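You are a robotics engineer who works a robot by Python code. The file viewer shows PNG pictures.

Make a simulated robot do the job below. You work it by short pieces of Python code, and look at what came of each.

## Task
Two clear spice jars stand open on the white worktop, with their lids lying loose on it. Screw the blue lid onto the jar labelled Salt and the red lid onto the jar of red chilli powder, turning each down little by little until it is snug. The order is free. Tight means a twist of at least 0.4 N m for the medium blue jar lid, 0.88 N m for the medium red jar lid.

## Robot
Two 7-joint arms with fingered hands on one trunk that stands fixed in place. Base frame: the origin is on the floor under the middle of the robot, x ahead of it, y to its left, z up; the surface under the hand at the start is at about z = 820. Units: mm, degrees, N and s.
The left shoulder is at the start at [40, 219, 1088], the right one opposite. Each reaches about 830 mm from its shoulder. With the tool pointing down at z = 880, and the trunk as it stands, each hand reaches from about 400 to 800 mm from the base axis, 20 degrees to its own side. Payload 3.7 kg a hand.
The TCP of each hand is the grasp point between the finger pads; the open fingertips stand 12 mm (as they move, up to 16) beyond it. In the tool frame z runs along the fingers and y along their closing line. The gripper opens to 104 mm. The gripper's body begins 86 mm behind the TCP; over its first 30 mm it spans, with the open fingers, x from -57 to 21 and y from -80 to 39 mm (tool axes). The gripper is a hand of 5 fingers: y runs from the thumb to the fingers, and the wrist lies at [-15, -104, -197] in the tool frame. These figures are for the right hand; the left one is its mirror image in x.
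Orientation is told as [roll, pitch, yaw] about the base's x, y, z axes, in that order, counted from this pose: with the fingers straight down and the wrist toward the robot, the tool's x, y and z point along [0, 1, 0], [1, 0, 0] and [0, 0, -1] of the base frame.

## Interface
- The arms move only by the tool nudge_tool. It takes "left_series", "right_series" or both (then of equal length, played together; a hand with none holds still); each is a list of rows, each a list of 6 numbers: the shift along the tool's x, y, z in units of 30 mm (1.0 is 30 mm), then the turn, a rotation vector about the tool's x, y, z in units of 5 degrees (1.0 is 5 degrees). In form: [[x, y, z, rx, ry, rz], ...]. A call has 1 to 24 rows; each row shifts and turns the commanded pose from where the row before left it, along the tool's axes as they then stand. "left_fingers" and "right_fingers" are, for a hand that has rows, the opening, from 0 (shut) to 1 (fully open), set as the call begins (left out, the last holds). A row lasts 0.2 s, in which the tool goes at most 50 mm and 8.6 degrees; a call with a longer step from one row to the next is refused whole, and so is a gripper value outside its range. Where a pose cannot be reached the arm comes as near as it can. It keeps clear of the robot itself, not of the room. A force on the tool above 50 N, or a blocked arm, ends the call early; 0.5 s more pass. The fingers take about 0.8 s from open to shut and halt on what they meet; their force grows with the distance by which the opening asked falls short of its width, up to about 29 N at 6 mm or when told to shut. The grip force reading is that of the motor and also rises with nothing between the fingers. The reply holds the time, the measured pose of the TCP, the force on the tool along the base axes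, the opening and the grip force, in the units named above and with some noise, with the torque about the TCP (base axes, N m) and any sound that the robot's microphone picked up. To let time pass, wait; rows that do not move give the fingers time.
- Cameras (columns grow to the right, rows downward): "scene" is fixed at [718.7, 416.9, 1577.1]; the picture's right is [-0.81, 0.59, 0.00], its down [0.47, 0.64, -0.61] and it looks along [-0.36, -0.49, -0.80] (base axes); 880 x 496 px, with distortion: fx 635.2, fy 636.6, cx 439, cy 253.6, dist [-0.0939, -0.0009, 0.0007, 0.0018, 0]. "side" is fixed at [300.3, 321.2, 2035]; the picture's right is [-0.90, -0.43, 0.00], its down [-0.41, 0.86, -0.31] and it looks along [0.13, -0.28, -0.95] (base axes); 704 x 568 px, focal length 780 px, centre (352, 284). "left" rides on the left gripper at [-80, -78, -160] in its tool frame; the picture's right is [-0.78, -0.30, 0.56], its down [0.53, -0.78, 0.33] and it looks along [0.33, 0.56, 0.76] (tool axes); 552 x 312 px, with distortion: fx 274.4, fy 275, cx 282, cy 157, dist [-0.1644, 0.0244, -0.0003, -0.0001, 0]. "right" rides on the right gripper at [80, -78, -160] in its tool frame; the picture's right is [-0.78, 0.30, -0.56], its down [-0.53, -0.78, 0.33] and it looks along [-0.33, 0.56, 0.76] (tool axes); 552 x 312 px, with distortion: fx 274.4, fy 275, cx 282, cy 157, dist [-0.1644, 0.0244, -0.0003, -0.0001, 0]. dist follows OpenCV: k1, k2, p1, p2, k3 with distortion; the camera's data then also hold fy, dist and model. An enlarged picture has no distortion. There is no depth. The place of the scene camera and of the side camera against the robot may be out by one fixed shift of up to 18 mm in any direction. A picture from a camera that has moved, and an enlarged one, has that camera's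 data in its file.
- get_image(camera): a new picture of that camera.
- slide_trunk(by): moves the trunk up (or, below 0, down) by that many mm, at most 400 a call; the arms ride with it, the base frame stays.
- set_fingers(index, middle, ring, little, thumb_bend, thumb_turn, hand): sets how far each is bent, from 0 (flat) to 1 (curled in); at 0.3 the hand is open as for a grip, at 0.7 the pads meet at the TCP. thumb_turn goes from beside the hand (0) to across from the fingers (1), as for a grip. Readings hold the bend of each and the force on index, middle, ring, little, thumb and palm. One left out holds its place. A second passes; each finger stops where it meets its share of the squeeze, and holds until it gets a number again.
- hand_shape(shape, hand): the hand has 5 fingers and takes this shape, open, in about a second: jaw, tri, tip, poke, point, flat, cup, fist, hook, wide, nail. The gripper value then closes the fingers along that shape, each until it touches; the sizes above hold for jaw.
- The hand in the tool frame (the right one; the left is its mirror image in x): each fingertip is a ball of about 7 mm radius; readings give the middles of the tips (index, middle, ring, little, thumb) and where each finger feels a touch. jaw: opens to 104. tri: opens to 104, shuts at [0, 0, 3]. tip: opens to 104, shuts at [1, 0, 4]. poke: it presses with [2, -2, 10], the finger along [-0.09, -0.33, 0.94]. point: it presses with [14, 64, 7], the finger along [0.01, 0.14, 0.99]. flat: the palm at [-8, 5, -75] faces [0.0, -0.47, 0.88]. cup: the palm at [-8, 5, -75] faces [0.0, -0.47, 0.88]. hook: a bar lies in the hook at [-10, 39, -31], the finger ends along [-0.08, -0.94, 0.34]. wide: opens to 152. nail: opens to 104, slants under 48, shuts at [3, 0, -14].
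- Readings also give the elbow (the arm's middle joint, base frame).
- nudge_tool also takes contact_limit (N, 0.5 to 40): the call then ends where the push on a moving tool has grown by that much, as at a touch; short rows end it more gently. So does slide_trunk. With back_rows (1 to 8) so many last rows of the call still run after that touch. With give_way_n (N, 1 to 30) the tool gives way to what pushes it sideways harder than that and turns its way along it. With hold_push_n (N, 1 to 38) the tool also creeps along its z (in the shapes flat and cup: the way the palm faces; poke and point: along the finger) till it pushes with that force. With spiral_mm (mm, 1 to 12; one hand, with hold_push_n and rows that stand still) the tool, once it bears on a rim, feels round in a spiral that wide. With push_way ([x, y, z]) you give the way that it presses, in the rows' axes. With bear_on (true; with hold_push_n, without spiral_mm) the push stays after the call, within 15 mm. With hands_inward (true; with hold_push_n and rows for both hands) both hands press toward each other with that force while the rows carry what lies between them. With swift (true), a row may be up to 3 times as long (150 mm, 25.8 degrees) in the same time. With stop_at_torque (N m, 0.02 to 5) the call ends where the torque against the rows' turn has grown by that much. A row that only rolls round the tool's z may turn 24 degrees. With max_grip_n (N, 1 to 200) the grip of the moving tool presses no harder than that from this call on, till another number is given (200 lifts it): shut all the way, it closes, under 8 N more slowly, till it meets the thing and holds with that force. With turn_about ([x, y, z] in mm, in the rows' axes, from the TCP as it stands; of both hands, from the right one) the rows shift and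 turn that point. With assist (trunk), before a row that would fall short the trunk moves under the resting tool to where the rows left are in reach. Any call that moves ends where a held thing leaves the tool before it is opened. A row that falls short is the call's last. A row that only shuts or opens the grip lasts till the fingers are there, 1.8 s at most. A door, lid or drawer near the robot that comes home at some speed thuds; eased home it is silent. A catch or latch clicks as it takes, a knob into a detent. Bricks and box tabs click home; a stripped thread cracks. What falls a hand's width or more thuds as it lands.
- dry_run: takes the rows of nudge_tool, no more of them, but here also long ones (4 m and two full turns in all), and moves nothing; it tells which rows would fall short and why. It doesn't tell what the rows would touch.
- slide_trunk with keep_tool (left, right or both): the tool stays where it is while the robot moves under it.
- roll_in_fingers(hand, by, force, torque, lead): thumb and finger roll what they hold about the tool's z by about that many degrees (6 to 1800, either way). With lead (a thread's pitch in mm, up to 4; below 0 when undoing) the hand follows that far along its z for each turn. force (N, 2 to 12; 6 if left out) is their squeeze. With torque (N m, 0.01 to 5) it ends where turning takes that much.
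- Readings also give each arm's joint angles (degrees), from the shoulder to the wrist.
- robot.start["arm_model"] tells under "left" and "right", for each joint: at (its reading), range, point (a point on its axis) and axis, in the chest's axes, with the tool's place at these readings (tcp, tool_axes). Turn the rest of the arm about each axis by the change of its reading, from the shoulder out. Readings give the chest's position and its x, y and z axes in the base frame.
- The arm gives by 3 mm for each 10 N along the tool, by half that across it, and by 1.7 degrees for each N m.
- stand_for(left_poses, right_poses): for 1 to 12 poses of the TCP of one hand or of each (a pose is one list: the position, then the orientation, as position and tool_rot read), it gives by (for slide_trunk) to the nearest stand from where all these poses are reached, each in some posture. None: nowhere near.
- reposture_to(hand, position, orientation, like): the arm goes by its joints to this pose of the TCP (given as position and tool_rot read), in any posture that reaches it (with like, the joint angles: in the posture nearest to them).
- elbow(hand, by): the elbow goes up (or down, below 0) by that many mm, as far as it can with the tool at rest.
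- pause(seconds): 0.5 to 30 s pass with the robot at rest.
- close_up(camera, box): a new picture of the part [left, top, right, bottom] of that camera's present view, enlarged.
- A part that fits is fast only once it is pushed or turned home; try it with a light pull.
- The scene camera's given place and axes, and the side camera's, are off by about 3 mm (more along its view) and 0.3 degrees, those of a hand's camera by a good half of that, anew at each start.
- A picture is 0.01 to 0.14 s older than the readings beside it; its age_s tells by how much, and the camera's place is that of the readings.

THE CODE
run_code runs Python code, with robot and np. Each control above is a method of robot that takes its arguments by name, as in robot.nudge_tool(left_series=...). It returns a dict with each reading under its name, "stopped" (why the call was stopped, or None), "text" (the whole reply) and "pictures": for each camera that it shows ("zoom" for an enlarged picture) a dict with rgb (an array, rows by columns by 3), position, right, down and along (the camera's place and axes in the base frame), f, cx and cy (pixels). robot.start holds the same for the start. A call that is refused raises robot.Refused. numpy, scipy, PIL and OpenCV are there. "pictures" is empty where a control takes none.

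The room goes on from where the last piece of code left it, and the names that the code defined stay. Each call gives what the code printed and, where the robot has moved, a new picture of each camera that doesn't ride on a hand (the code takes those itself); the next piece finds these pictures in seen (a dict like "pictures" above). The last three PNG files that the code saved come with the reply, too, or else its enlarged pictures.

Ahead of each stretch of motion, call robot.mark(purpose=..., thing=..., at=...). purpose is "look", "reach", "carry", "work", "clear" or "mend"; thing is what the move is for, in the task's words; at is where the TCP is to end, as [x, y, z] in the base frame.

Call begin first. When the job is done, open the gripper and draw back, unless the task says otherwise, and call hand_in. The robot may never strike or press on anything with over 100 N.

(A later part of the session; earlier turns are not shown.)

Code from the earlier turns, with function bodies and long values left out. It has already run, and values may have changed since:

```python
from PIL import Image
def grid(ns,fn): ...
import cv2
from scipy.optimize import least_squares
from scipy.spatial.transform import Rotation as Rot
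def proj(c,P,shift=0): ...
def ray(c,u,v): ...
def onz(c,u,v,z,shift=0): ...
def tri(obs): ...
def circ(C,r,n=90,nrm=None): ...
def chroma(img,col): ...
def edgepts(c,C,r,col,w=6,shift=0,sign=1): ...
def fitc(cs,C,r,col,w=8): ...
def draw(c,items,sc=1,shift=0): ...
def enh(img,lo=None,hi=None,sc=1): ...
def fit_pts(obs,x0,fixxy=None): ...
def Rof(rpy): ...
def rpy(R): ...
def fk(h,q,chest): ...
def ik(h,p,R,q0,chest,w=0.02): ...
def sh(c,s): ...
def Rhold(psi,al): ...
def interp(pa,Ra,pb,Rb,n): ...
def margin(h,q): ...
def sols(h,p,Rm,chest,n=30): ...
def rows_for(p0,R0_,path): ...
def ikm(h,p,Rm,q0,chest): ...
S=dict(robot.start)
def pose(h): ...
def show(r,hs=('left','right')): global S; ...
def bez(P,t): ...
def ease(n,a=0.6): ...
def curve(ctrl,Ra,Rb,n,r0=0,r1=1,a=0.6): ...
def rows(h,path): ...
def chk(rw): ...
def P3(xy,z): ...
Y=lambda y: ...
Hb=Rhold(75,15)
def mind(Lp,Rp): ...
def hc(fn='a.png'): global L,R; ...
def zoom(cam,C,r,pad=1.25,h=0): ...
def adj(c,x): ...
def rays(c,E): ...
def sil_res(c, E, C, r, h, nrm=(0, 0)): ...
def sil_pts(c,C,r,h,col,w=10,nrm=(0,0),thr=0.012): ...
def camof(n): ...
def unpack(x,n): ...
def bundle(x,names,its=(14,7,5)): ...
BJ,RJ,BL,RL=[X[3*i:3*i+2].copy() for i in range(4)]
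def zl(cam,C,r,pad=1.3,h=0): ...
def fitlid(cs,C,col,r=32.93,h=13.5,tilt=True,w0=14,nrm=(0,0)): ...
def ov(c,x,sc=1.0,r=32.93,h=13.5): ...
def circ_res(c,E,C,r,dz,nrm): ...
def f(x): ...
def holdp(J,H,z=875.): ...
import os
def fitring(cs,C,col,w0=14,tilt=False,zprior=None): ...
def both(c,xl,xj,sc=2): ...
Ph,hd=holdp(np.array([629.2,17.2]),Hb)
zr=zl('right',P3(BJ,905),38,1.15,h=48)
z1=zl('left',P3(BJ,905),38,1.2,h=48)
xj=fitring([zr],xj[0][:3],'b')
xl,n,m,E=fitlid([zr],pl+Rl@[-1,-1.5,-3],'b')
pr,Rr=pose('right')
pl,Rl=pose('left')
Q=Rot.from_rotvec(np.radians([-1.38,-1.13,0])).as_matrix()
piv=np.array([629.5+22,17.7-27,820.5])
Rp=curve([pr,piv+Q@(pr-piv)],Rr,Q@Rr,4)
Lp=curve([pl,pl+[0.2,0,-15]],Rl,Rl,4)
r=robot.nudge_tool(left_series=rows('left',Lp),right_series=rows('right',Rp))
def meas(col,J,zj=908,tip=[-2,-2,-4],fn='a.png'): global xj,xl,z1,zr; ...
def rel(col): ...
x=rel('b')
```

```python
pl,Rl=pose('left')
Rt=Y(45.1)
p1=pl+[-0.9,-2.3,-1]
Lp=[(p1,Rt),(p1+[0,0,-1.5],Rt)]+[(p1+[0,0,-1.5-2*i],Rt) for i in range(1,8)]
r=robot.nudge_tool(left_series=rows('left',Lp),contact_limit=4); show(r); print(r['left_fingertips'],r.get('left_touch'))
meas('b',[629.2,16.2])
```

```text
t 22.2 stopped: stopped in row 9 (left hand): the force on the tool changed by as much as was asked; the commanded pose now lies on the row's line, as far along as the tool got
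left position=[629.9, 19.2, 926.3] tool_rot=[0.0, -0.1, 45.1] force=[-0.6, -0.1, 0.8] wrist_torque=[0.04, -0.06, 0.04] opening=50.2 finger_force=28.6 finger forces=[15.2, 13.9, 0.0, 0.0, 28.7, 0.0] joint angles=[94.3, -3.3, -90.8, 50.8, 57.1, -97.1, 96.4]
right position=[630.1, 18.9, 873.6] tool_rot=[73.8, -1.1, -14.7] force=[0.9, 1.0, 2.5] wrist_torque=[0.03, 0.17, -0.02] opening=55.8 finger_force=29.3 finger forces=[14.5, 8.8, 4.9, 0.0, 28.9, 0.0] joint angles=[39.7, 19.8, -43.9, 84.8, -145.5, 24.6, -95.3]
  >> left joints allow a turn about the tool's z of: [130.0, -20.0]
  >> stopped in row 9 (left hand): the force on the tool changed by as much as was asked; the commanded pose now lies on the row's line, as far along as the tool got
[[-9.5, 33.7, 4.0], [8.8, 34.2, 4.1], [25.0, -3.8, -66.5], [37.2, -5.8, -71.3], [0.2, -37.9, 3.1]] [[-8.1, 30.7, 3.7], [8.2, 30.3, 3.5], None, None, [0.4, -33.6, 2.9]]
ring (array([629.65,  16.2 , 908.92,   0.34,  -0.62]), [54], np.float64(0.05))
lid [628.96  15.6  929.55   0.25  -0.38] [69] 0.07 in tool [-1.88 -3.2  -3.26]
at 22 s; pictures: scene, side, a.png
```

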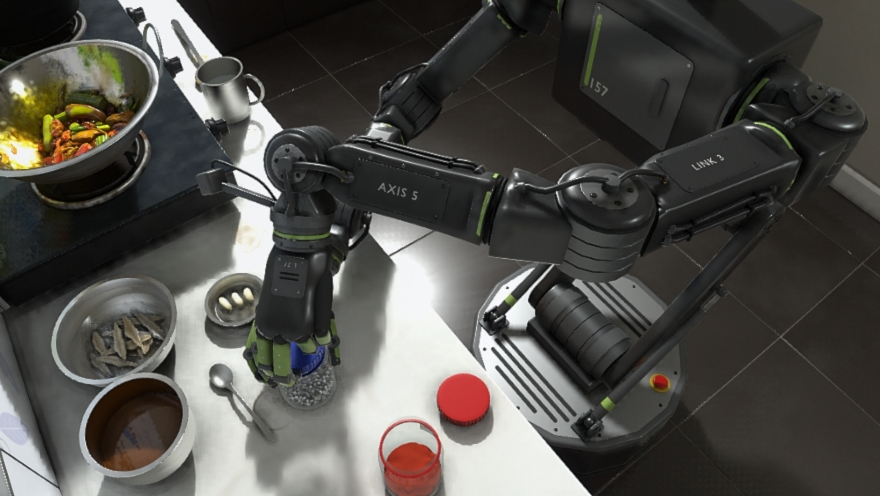

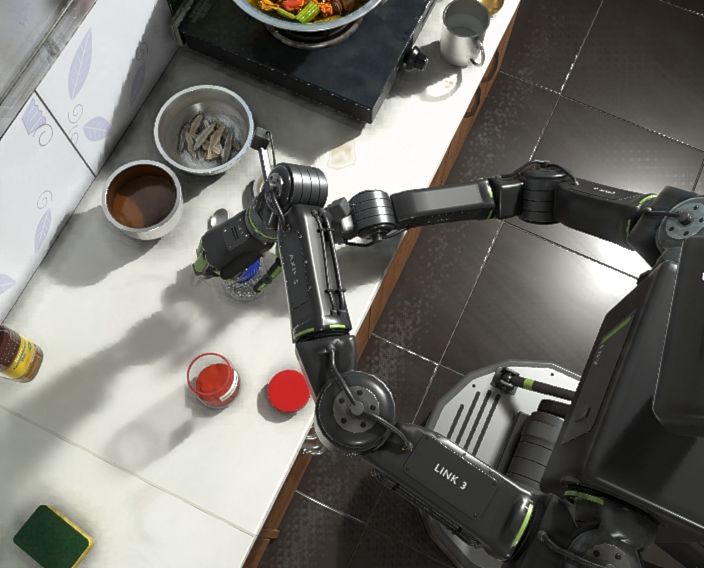

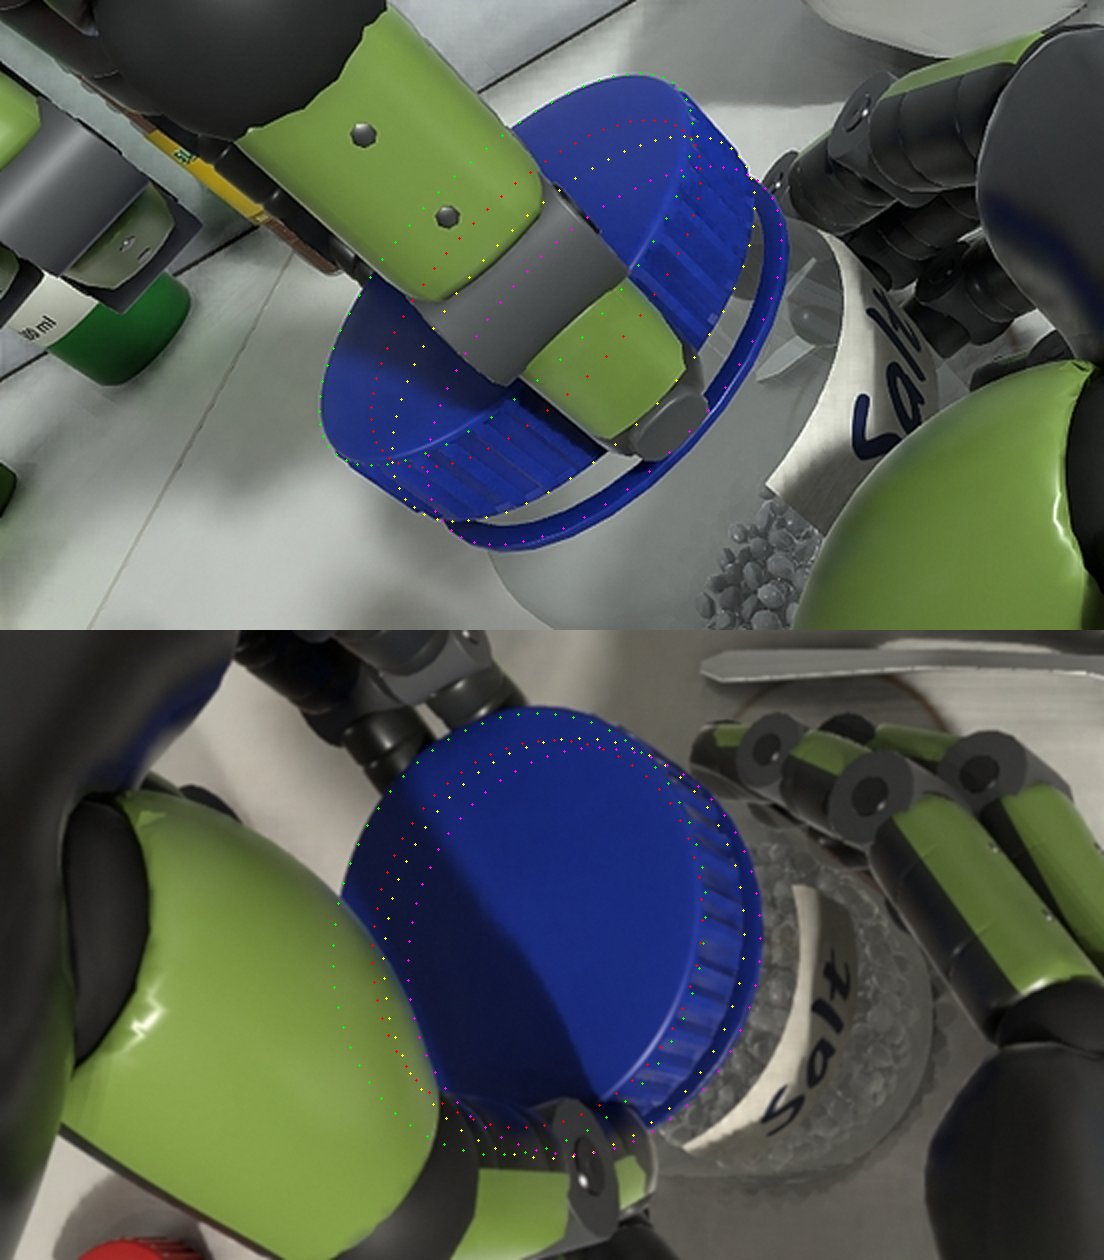

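```python
robot.mark(purpose='work',thing='blue lid',at=[630,19,922])
r=robot.nudge_tool(left_series=[[0,0,0,0,0,1.6]]*15,hold_push_n=4,stop_at_torque=0.35,turn_about=[-0.7,-1.2,0]); show(r); print(r['left_fingertips'],r.get('left_touch'))
meas('b',[629.2,16.2])
```

```text
t 25.6 stopped: None
left position=[630.4, 16.9, 925.5] tool_rot=[0.0, -0.3, -74.6] force=[1.1, -1.4, 5.0] wrist_torque=[-0.08, -0.03, 0.04] opening=49.8 finger_force=28.9 finger forces=[15.5, 14.8, 0.0, 0.0, 27.6, 0.1] joint angles=[85.8, 9.2, -68.2, 42.1, 97.4, -73.9, -45.6]
right position=[629.7, 19.4, 873.8] tool_rot=[73.7, -1.1, -14.7] force=[-1.4, 1.2, 3.0] wrist_torque=[-0.04, 0.15, -0.09] opening=55.4 finger_force=29.0 finger forces=[14.3, 8.6, 4.6, 0.1, 29.0, 0.0] joint angles=[39.7, 19.7, -43.8, 84.9, -145.7, 24.7, -95.2]
  >> left joints allow a turn about the tool's z of: [10.0, -140.0]
[[-9.5, 33.7, 4.0], [8.8, 34.2, 4.1], [25.0, -3.8, -66.5], [37.2, -5.8, -71.3], [0.9, -38.3, 2.9]] [[-8.0, 30.6, 4.1], [8.6, 30.1, 3.6], None, None, [-0.2, -33.2, 2.7]]
ring (array([628.65,  15.63, 909.95,   0.68,  -0.81]), [50], np.float64(0.04))
lid [628.22  15.35 928.86   0.22  -0.99] [74] 0.06 in tool [-2.51  0.93 -3.36]
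at 26 s; pictures: scene, side, a.png
```

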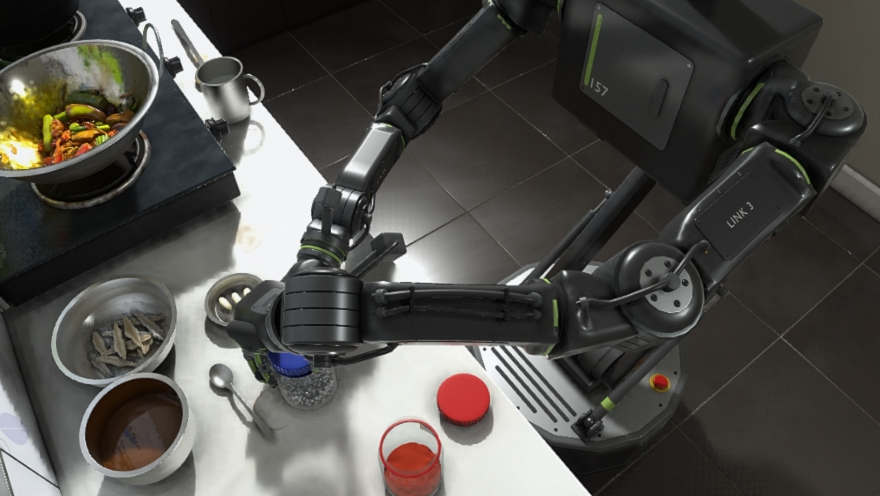

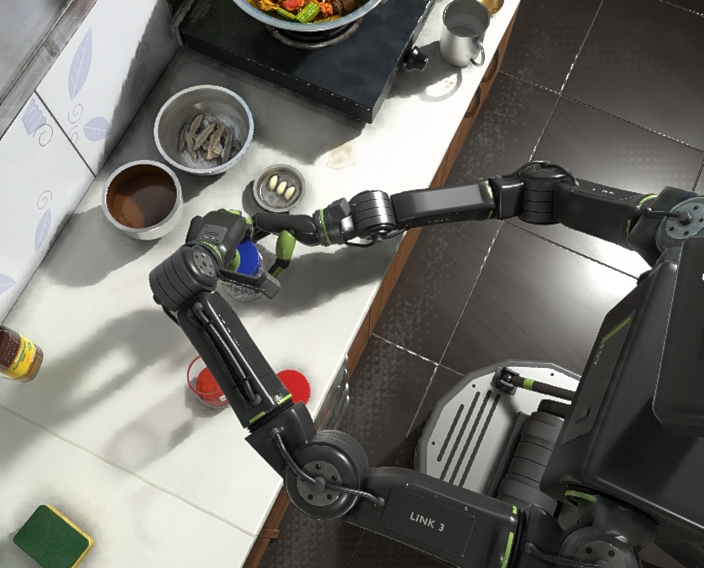

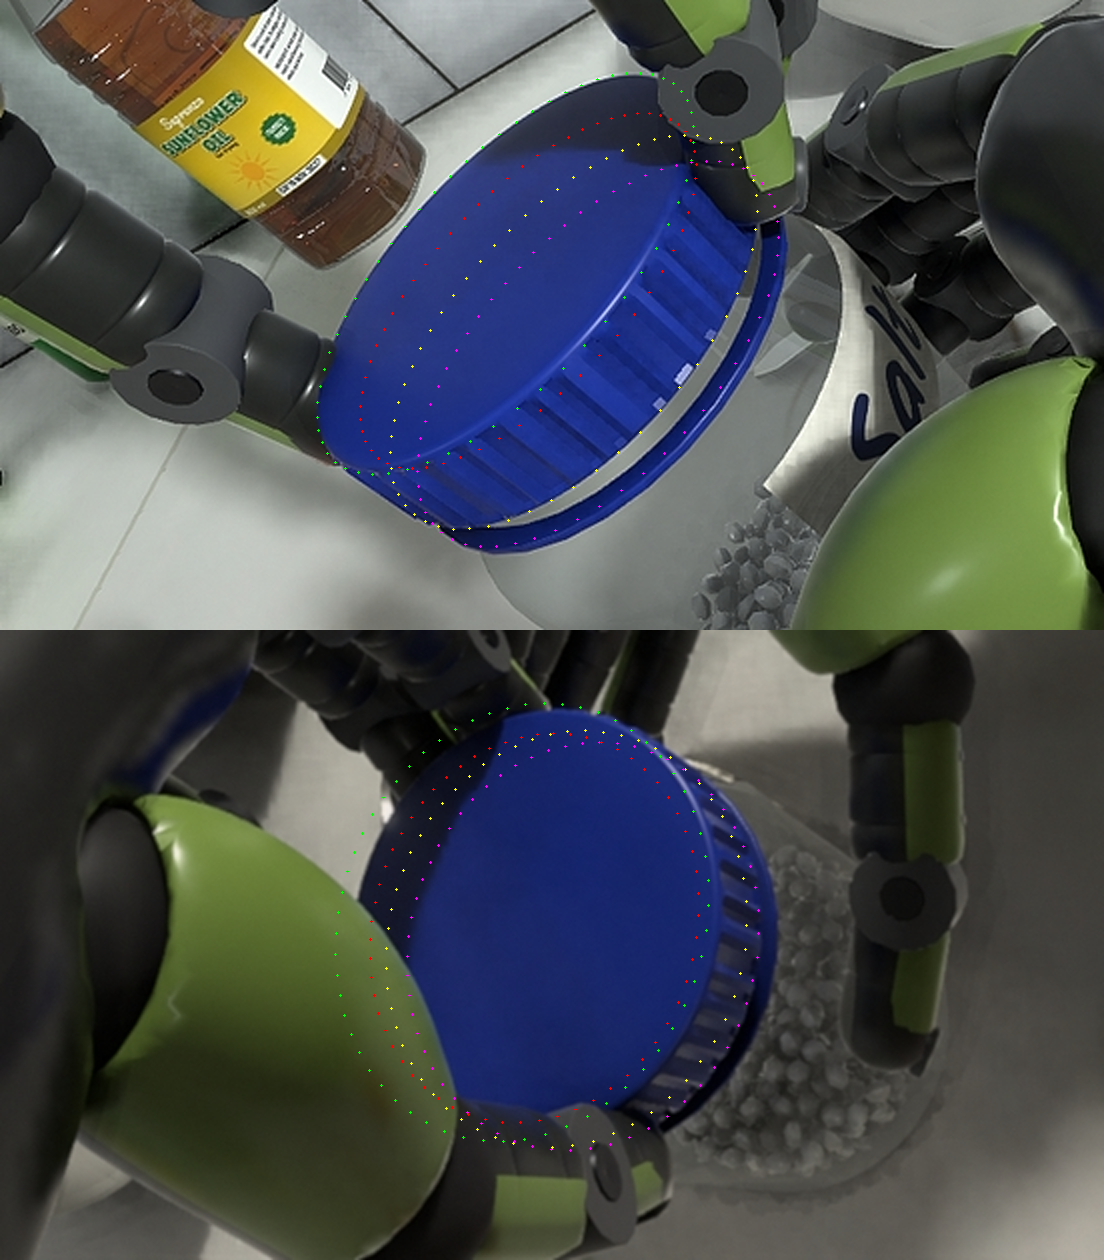

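```python
AX=np.array([629.5,17.9])
def back(to_yaw,dz=2.0,op=0.8):
    pl,Rl=pose('left'); ang=to_yaw-S['left_tool_rot'][2]
    n=int(np.ceil(ang/17)); st_=np.diff(np.r_[0,ease(n,0.6)])*ang
    tgt=P3(AX,pl[2]+dz)-Y(to_yaw)@np.array([0,-1.0,0])
    Rt=Y(S['left_tool_rot'][2])
    rw=[[0]*6]+rows('left',[(tgt,Rt)])+[[0,0,0,0,0,float(-a/5)] for a in st_]
    r=robot.nudge_tool(left_series=rw,left_fingers=op); show(r,['left']); return r
def about():
    pl,Rl=pose('left'); v=Rl.T@(P3(AX,pl[2])-pl); return [float(v[0]),float(v[1]),0.0]
r=back(45)
r=robot.nudge_tool(left_series=[[0]*6]+[[0,0,0,0,0,120/23/5]]*23,left_fingers=0.0,max_grip_n=12,hold_push_n=3,stop_at_torque=0.16,turn_about=about()); show(r); print(r['left_fingertips'],r.get('left_touch'))
meas('b',[629.2,16.2])
```

```text
t 28.7 stopped: None
left position=[629.9, 18.6, 924.1] tool_rot=[0.3, -0.3, 44.9] force=[-0.5, 0.4, -0.9] wrist_torque=[0.04, 0.0, 0.02] opening=82.6 finger_force=0.0 finger forces=[0.0, 0.0, 0.0, 0.0, 0.0, 0.0] joint angles=[91.9, -3.4, -86.0, 50.7, 51.6, -98.9, 94.6]
  >> left joints allow a turn about the tool's z of: [130.0, -20.0]
t 35.4 stopped: None
left position=[630.3, 17.5, 922.2] tool_rot=[0.0, 0.0, -75.1] force=[0.8, 0.1, 2.4] wrist_torque=[-0.01, -0.02, 0.07] opening=57.9 finger_force=12.6 finger forces=[6.2, 6.6, 0.0, 0.0, 11.4, 0.1] joint angles=[84.6, 8.6, -65.0, 41.9, 94.2, -75.3, -46.1]
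right position=[630.0, 19.4, 874.6] tool_rot=[73.8, -1.2, -14.8] force=[-0.9, 0.6, 2.4] wrist_torque=[-0.04, 0.08, -0.04] opening=55.4 finger_force=29.0 finger forces=[15.0, 9.0, 4.3, 0.0, 29.0, 0.1] joint angles=[39.5, 19.6, -43.5, 84.9, -145.8, 24.7, -95.6]
  >> left joints allow a turn about the tool's z of: [10.0, -140.0]
[[-9.2, 36.1, 2.9], [8.9, 36.2, 3.8], [24.5, -4.3, -66.4], [37.0, -5.2, -72.0], [0.3, -38.8, 3.2]] [[-7.0, 32.4, 4.3], [7.8, 30.6, 4.2], None, None, [-0.4, -33.4, 2.9]]
ring (array([630.83,  19.53, 905.56,   0.38,   0.83]), [46], np.float64(0.04))
lid [629.    17.44 925.55   0.16  -0.74] [67] 0.06 in tool [-1.27 -0.28 -3.35]
at 35 s; pictures: scene, side, a.png
```

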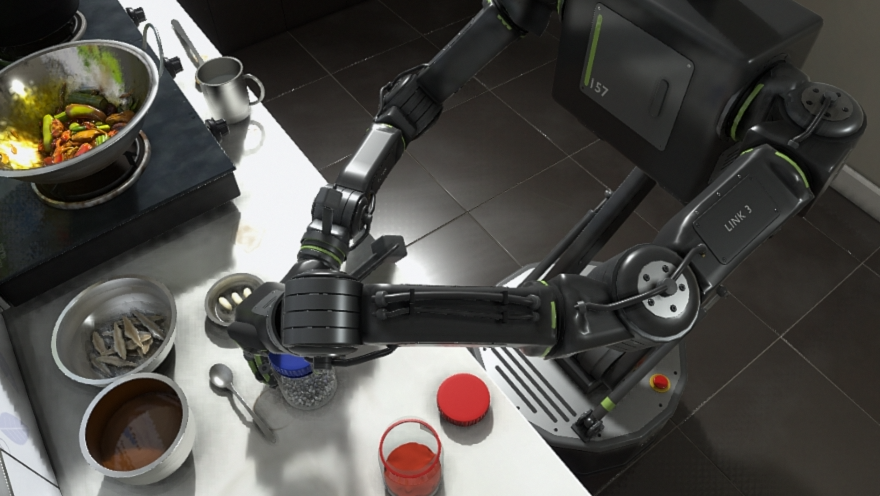

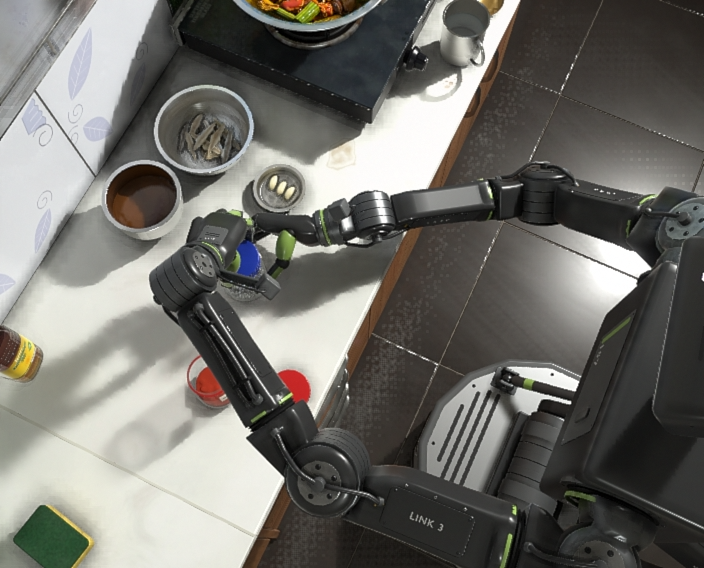

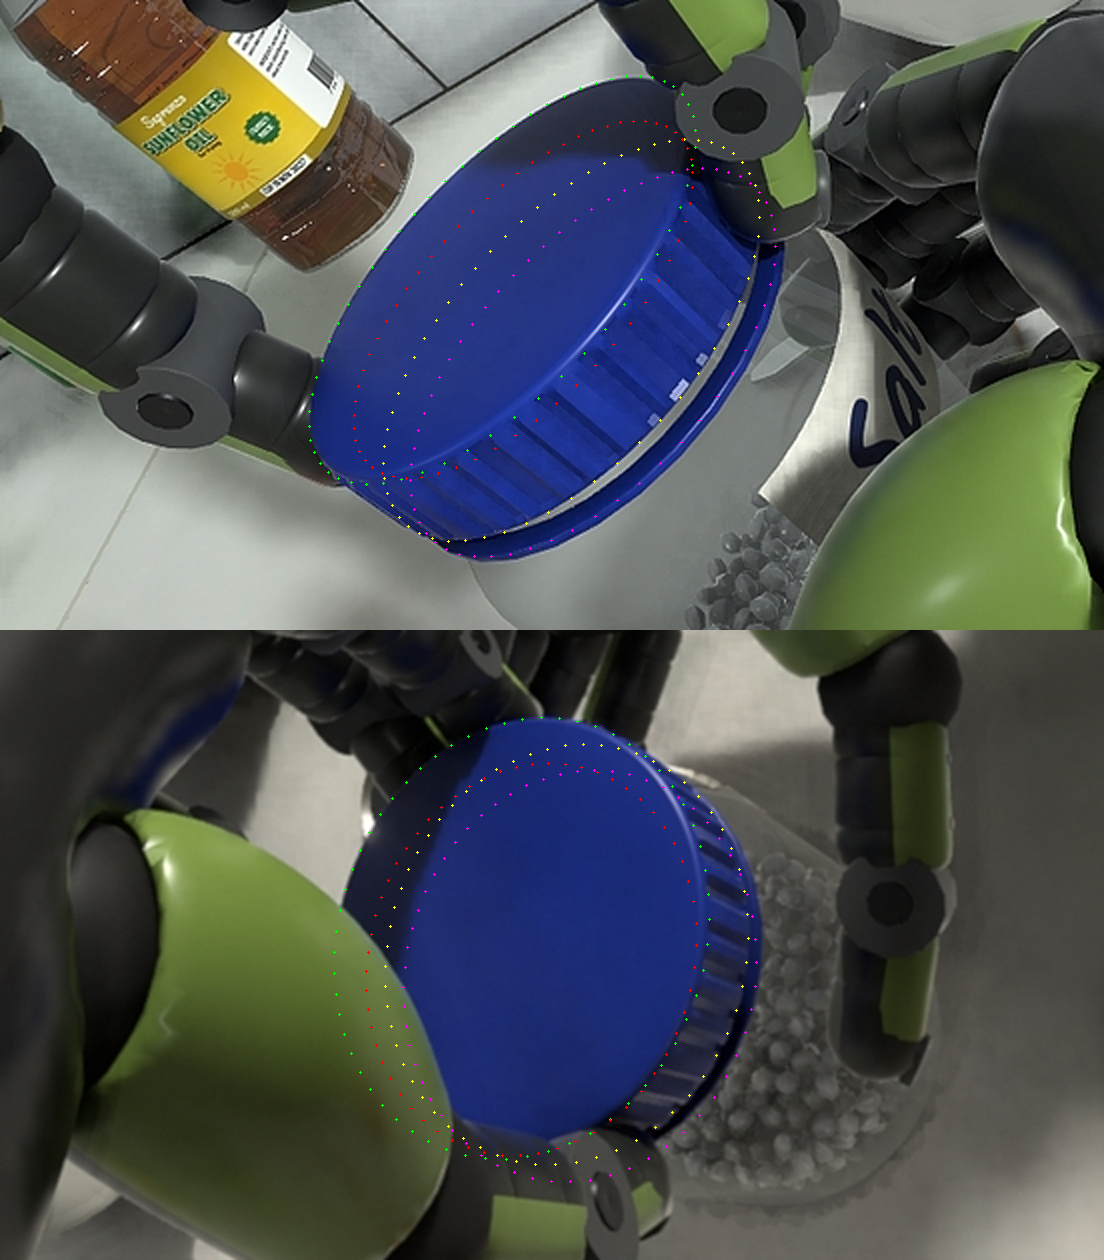

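```python
r=back(45,dz=3.5)
r=robot.nudge_tool(left_series=[[0]*6]+[[0,0,0,0,0,120/23/5]]*23,left_fingers=0.0,max_grip_n=12,hold_push_n=3,stop_at_torque=0.16,turn_about=about()); show(r); print(r['left_fingertips'],r.get('left_touch'))
meas('b',[629.2,16.2])
```

```text
t 38.6 stopped: None
left position=[628.6, 17.5, 924.1] tool_rot=[0.7, -0.1, 45.0] force=[1.1, 0.0, 0.9] wrist_torque=[-0.01, -0.02, -0.01] opening=84.4 finger_force=0.1 finger forces=[0.0, 0.1, 0.1, 0.0, 0.0, 0.1] joint angles=[90.7, -3.7, -84.7, 50.5, 50.1, -99.5, 94.3]
  >> left joints allow a turn about the tool's z of: [130.0, -20.0]
t 41.5 stopped: stopped in row 5 (left hand): the torque grew by the amount asked; the commanded pose is now the measured one
left position=[629.3, 19.0, 923.0] tool_rot=[0.5, -0.1, 32.2] force=[0.5, 0.2, 0.6] wrist_torque=[-0.04, 0.03, 0.04] opening=58.5 finger_force=12.2 finger forces=[5.6, 5.5, 0.1, 0.0, 10.5, 0.0] joint angles=[89.8, 2.1, -83.8, 59.8, 49.4, -94.3, 86.3]
right position=[630.0, 18.5, 873.0] tool_rot=[73.7, -1.1, -15.2] force=[-0.3, 0.8, 3.2] wrist_torque=[-0.06, 0.04, -0.07] opening=55.0 finger_force=28.4 finger forces=[14.6, 9.1, 4.7, 0.0, 28.8, 0.0] joint angles=[39.0, 19.2, -43.2, 84.4, -146.2, 24.5, -95.7]
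  >> left joints allow a turn about the tool's z of: [120.0, -30.0]
  >> stopped in row 5 (left hand): the torque grew by the amount asked; the commanded pose is now the measured one
[[-7.8, 35.2, 4.8], [8.7, 33.9, 4.4], [24.4, -5.2, -64.7], [36.6, -6.7, -70.5], [0.1, -39.4, 2.7]] [[-8.0, 30.6, 3.5], [8.2, 29.2, 4.1], None, None, [-3.0, -34.3, 3.1]]
ring (array([627.44,  13.51, 911.6 ,   2.51,  -2.36]), [43], np.float64(0.07))
lid [628.23  14.3  926.43   0.05  -0.61] [55] 0.07 in tool [-3.38 -3.4  -3.47]
at 42 s; pictures: scene, side, a.png
```

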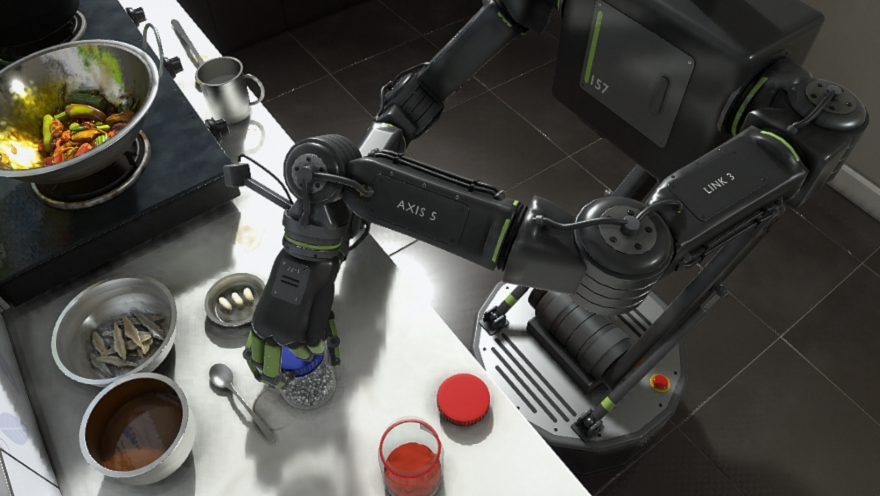

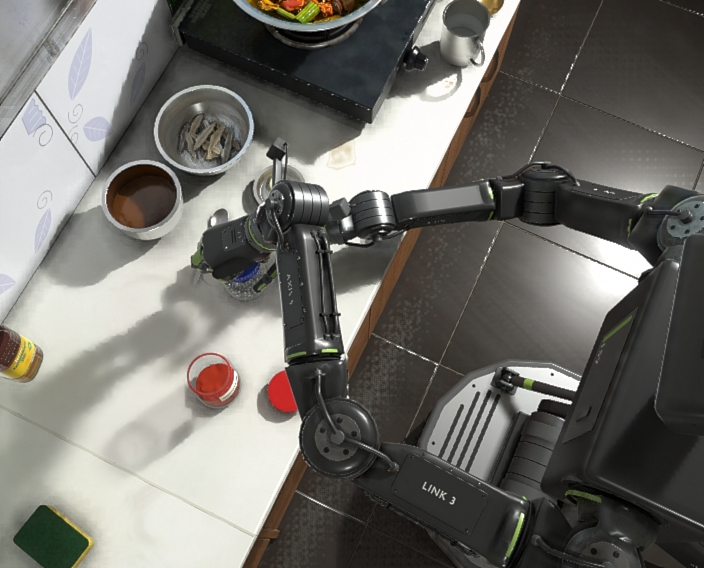

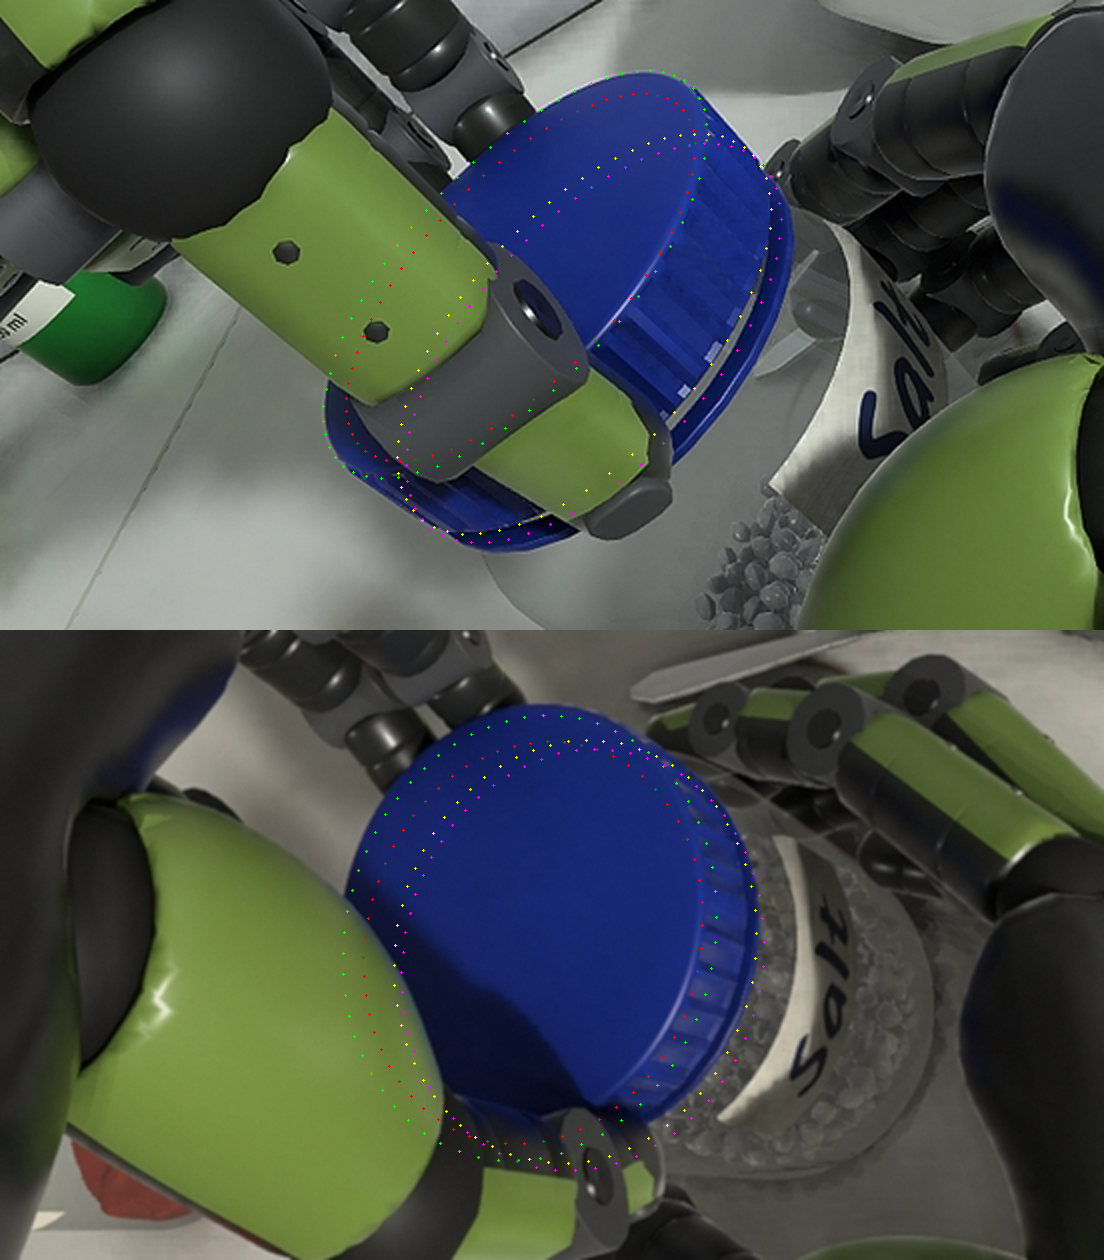

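```python
def tq(r):
    # twist about the jar's axis, as each wrist feels it
    out=[]
    for h in ('left','right'):
        p=np.array(r[h+'_position']); F=np.array(r.get(h+'_mean force',r[h+'_force'])); T=np.array(r[h+'_wrist_torque'])
        out.append(T[2]+np.cross((p-P3(AX,p[2]))/1000,F)[2])
    return np.round(out,2)
def step(deg,n,grip=200,stop=0.45,push=None):
    kw=dict(hold_push_n=push) if push else {}
    r=robot.nudge_tool(left_series=[[0,0,0,0,0,deg/n/5]]*n,max_grip_n=grip,stop_at_torque=stop,turn_about=about(),**kw)
    S.update({k:v for k,v in r.items() if k!='pictures'})
    print(r['time'],'yaw',r['left_tool_rot'][2],'ryaw',r['right_tool_rot'][2],'z',r['left_position'][2],'tq',tq(r),'F',r['left_force'],'ff',r['left_finger forces'],r['stopped'])
    for ln in r['text'].split('\n'):
        if ln.strip() and not ln.startswith(('time','left','right','trunk travel','chest ','stopped')): print('  >>',ln)
    return r
for i in range(4):
    r=step(5,4,grip=22)
    if r['stopped'] or tq(r)[0]>0.42: break
```

```text
42.6 yaw 27.5 ryaw -15.6 z 922.6 tq [ 0.3  -0.33] F [0.7, 0.2, 2.0] ff [11.2, 10.0, 0.0, 0.0, 19.2, 0.0] None
43.6 yaw 22.8 ryaw -15.6 z 922.4 tq [ 0.41 -0.4 ] F [0.8, -0.7, 1.2] ff [11.5, 11.0, 0.0, 0.0, 20.9, 0.1] None
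44.7 yaw 18.0 ryaw -15.9 z 922.1 tq [ 0.55 -0.51] F [-0.7, -1.1, 1.5] ff [11.3, 10.9, 0.0, 0.0, 20.9, 0.0] None
at 45 s; pictures: scene, side
```

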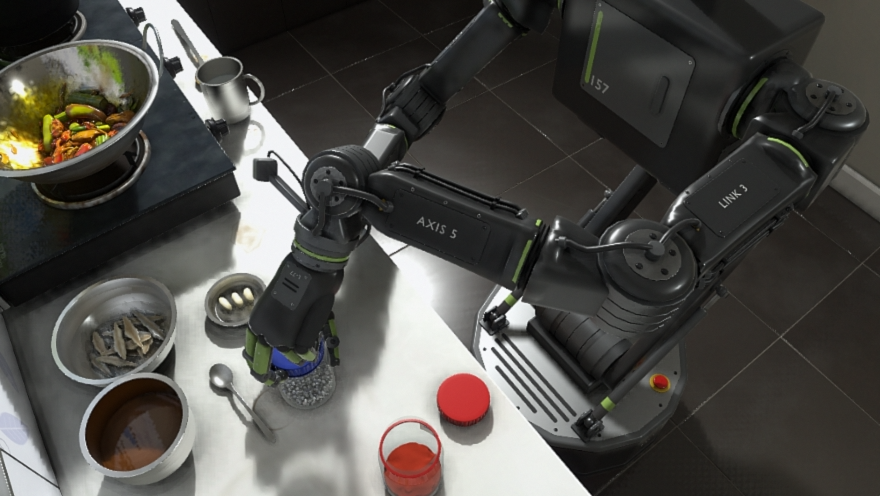

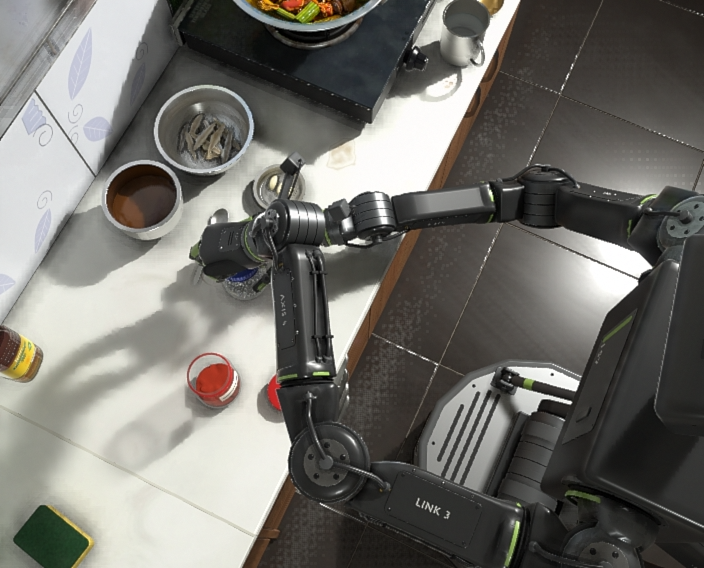

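```python
hc('h.png'); os.remove('h.png')
za=zl('right',P3(BJ,900),40,1.1,h=28); zb=zl('scene',P3(BJ,850),45,1.2,h=80)
Image.fromarray(np.vstack([cv2.resize(za['rgb'],(880,502),interpolation=cv2.INTER_CUBIC),zb['rgb']])).save('a.png')
HL=np.array([[-9,50,5],[9,50,5],[0,-50,3],[-9,62,-25],[10,62,-25],[0,-58,-25],[30,35,-35],[45,25,-40],[50,35,-70],[-15,42,-70],[0,-55,-70],[50,0,-90]],float) # sphere centres, r=9
HR=np.array([[6,59,3],[-11,59,4],[-28,60,0],[-43,57,-19],[0,-60,2],[6,66,-30],[-11,66,-30],[-28,66,-32],[-45,60,-45],[0,-59,-30],[5,-55,-70],[-12,-55,-70],[15,33,-80],[-49,33,-78],[15,5,-110],[-49,5,-110],[-49,-20,-90],[-49,-25,-140],[-45,-60,-180]],float)
def clr(path,H,J,top,r=35,rs=9):
    out=[]
    for p,Rm in path:
        Pp=p+H@Rm.T; dr=np.linalg.norm(Pp[:,:2]-J,axis=1)-r; dz=Pp[:,2]-top
        out.append(int((np.where((dr>0)&(dz>0),np.hypot(dr,dz),np.maximum(dr,dz))-rs).min()))
    return out
pl,Rl=pose('left'); pr,Rr=pose('right')
tgt=P3(RL,841)-Y(75)@[0,-1,0]
Lp=[(pl,Rl)]*2+curve([pl,pl+[0,0,75],pl+[-5,0,90],[545,80,1000],tgt+[-12,-8,180],tgt+[0,0,110],tgt],Rl,Y(75),17,r0=.12,r1=.8,a=0.7)
print(np.array([p for p,_ in Lp]).round()); print(clr(Lp,HL,BJ,927,33),clr(Lp,HL,RJ,923),mind(Lp,[(pr,Rr)]*len(Lp)),sep='\n')
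lr=rows('left',Lp); print(chk(lr)); print(robot.dry_run(left_series=lr)['text'])
```

```text
[[ 630.   20.  922.]
 [ 630.   20.  922.]
 [ 630.   20.  933.]
 [ 629.   20.  947.]
 [ 627.   21.  962.]
 [ 623.   24.  976.]
 [ 614.   31.  987.]
 [ 600.   41.  995.]
 [ 582.   55. 1000.]
 [ 560.   73. 1000.]
 [ 538.   92.  997.]
 [ 517.  110.  989.]
 [ 501.  126.  975.]
 [ 491.  138.  956.]
 [ 485.  145.  932.]
 [ 483.  150.  906.]
 [ 482.  151.  879.]
 [ 483.  152.  857.]
 [ 483.  152.  841.]]
[7, 7, 7, 14, 24, 36, 46, 55, 64, 79, 100, 118, 126, 130, 134, 136, 137, 137, 137]
[95, 95, 99, 106, 114, 119, 116, 103, 87, 73, 64, 55, 44, 37, 35, 36, 37, 34, 33]
[59, 59, 68, 80, 94, 101, 97, 98, 103, 114, 130, 147, 145, 139, 131, 125, 122, 123, 126]
(np.float64(29.5), np.float64(6.7))
every row is in reach
left fingertips at the last pose, as now bent (base frame): [[503.0, 184.0, 835.0], [485.0, 187.0, 835.0], [460.0, 156.0, 905.0], [448.0, 158.0, 909.0], [477.0, 116.0, 837.0]]
at 45 s; pictures: scene, side, a.png
```

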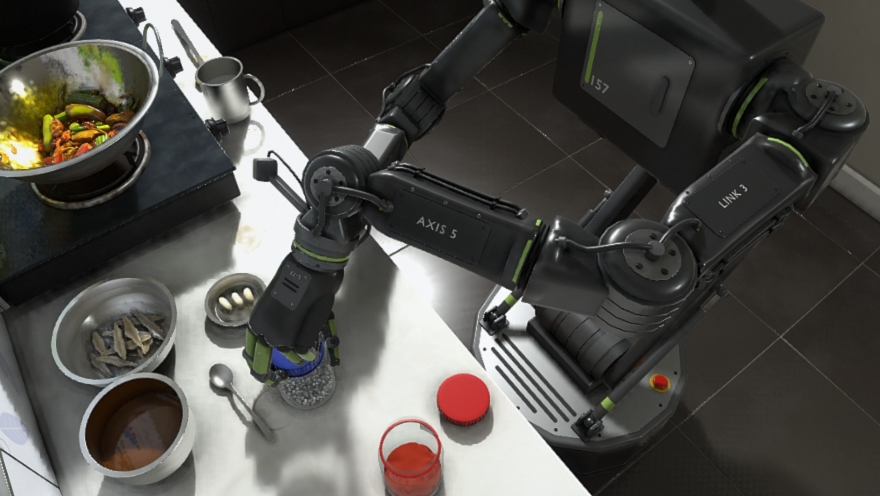

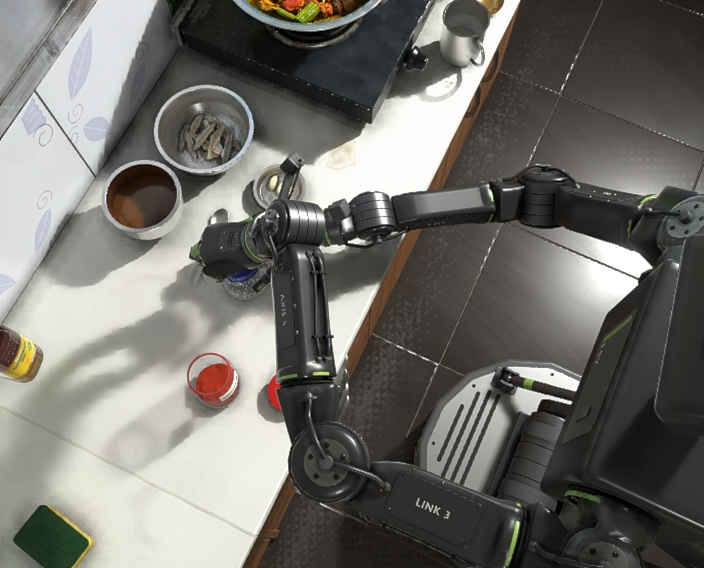

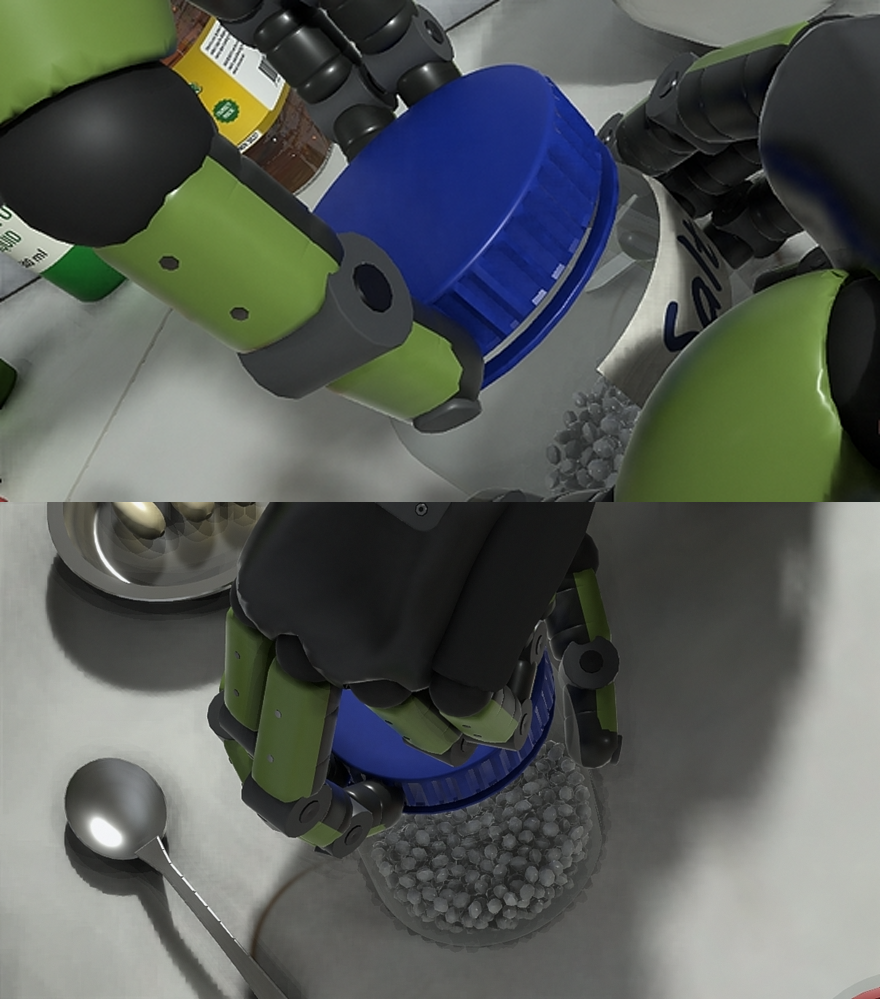

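```python
robot.mark(purpose='clear',thing='blue lid',at=[630,20,922])
r=robot.nudge_tool(left_series=[[0]*6],left_fingers=0.8); show(r)
pl,Rl=pose('left')
Lp=curve([pl,pl+[0,0,75],pl+[-5,0,90],[545,80,1000],tgt+[-12,-8,180],tgt+[0,0,110],tgt],Rl,Y(75),16,r0=.12,r1=.8,a=0.7)
if r['left_opening']>78:
    robot.mark(purpose='reach',thing='red lid',at=[483,152,833])
    r=robot.nudge_tool(left_series=rows('left',Lp)); show(r); print(r['left_fingertips'])
    hc('b.png')
    z1=zl('left',P3(RL,833),45,h=-14)
    x,n,m,E=fitlid([z1],P3(RL,833.3),'r',tilt=False); pl,Rl=pose('left'); print(x,n,m,Rl.T@(x[:3]-pl))
    Image.fromarray(ov(z1,x,2)).save('a.png')
```

```text
t 46.0 stopped: None
left position=[629.7, 20.1, 921.9] tool_rot=[0.5, -0.1, 17.1] force=[-0.1, 0.3, 0.0] wrist_torque=[-0.03, 0.03, -0.01] opening=85.4 finger_force=0.1 finger forces=[0.1, 0.1, 0.0, 0.0, 0.1, 0.0] joint angles=[88.9, 7.6, -82.8, 67.1, 50.1, -87.0, 75.2]
right position=[631.1, 18.9, 873.8] tool_rot=[73.6, -1.2, -15.2] force=[-0.1, -0.1, 2.8] wrist_torque=[-0.03, 0.07, 0.01] opening=55.1 finger_force=28.6 finger forces=[15.2, 9.3, 4.6, 0.0, 28.7, 0.0] joint angles=[39.1, 19.4, -43.4, 84.4, -145.9, 24.3, -95.8]
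  >> left joints allow a turn about the tool's z of: [100.0, -50.0]
t 50.3 stopped: None
left position=[484.0, 150.3, 839.4] tool_rot=[-0.1, 0.0, 74.8] force=[-0.7, 0.0, 0.7] wrist_torque=[0.0, 0.05, -0.03] opening=85.4 finger_force=0.2 finger forces=[0.1, 0.1, 0.0, 0.0, 0.1, 0.0] joint angles=[106.3, 17.8, -120.4, 96.8, 84.3, -95.5, 150.1]
right position=[631.1, 19.0, 873.9] tool_rot=[73.5, -1.1, -15.1] force=[0.2, -0.7, 2.4] wrist_torque=[-0.03, 0.09, 0.0] opening=55.1 finger_force=29.4 finger forces=[15.9, 8.3, 4.1, 0.1, 28.0, 0.1] joint angles=[39.6, 19.6, -43.2, 85.2, -145.8, 25.5, -95.4]
  >> left joints allow a turn about the tool's z of: [110.0, -40.0]
[[-8.7, 48.8, 4.2], [8.6, 49.9, 3.8], [24.6, -7.2, -55.8], [36.7, -7.5, -62.2], [-1.3, -50.8, 2.6]]
[483.56 150.6  833.09   0.    -0.  ] [59] 0.09 [0.52 0.18 6.31]
at 50 s; pictures: scene, side, b.png, a.png
```

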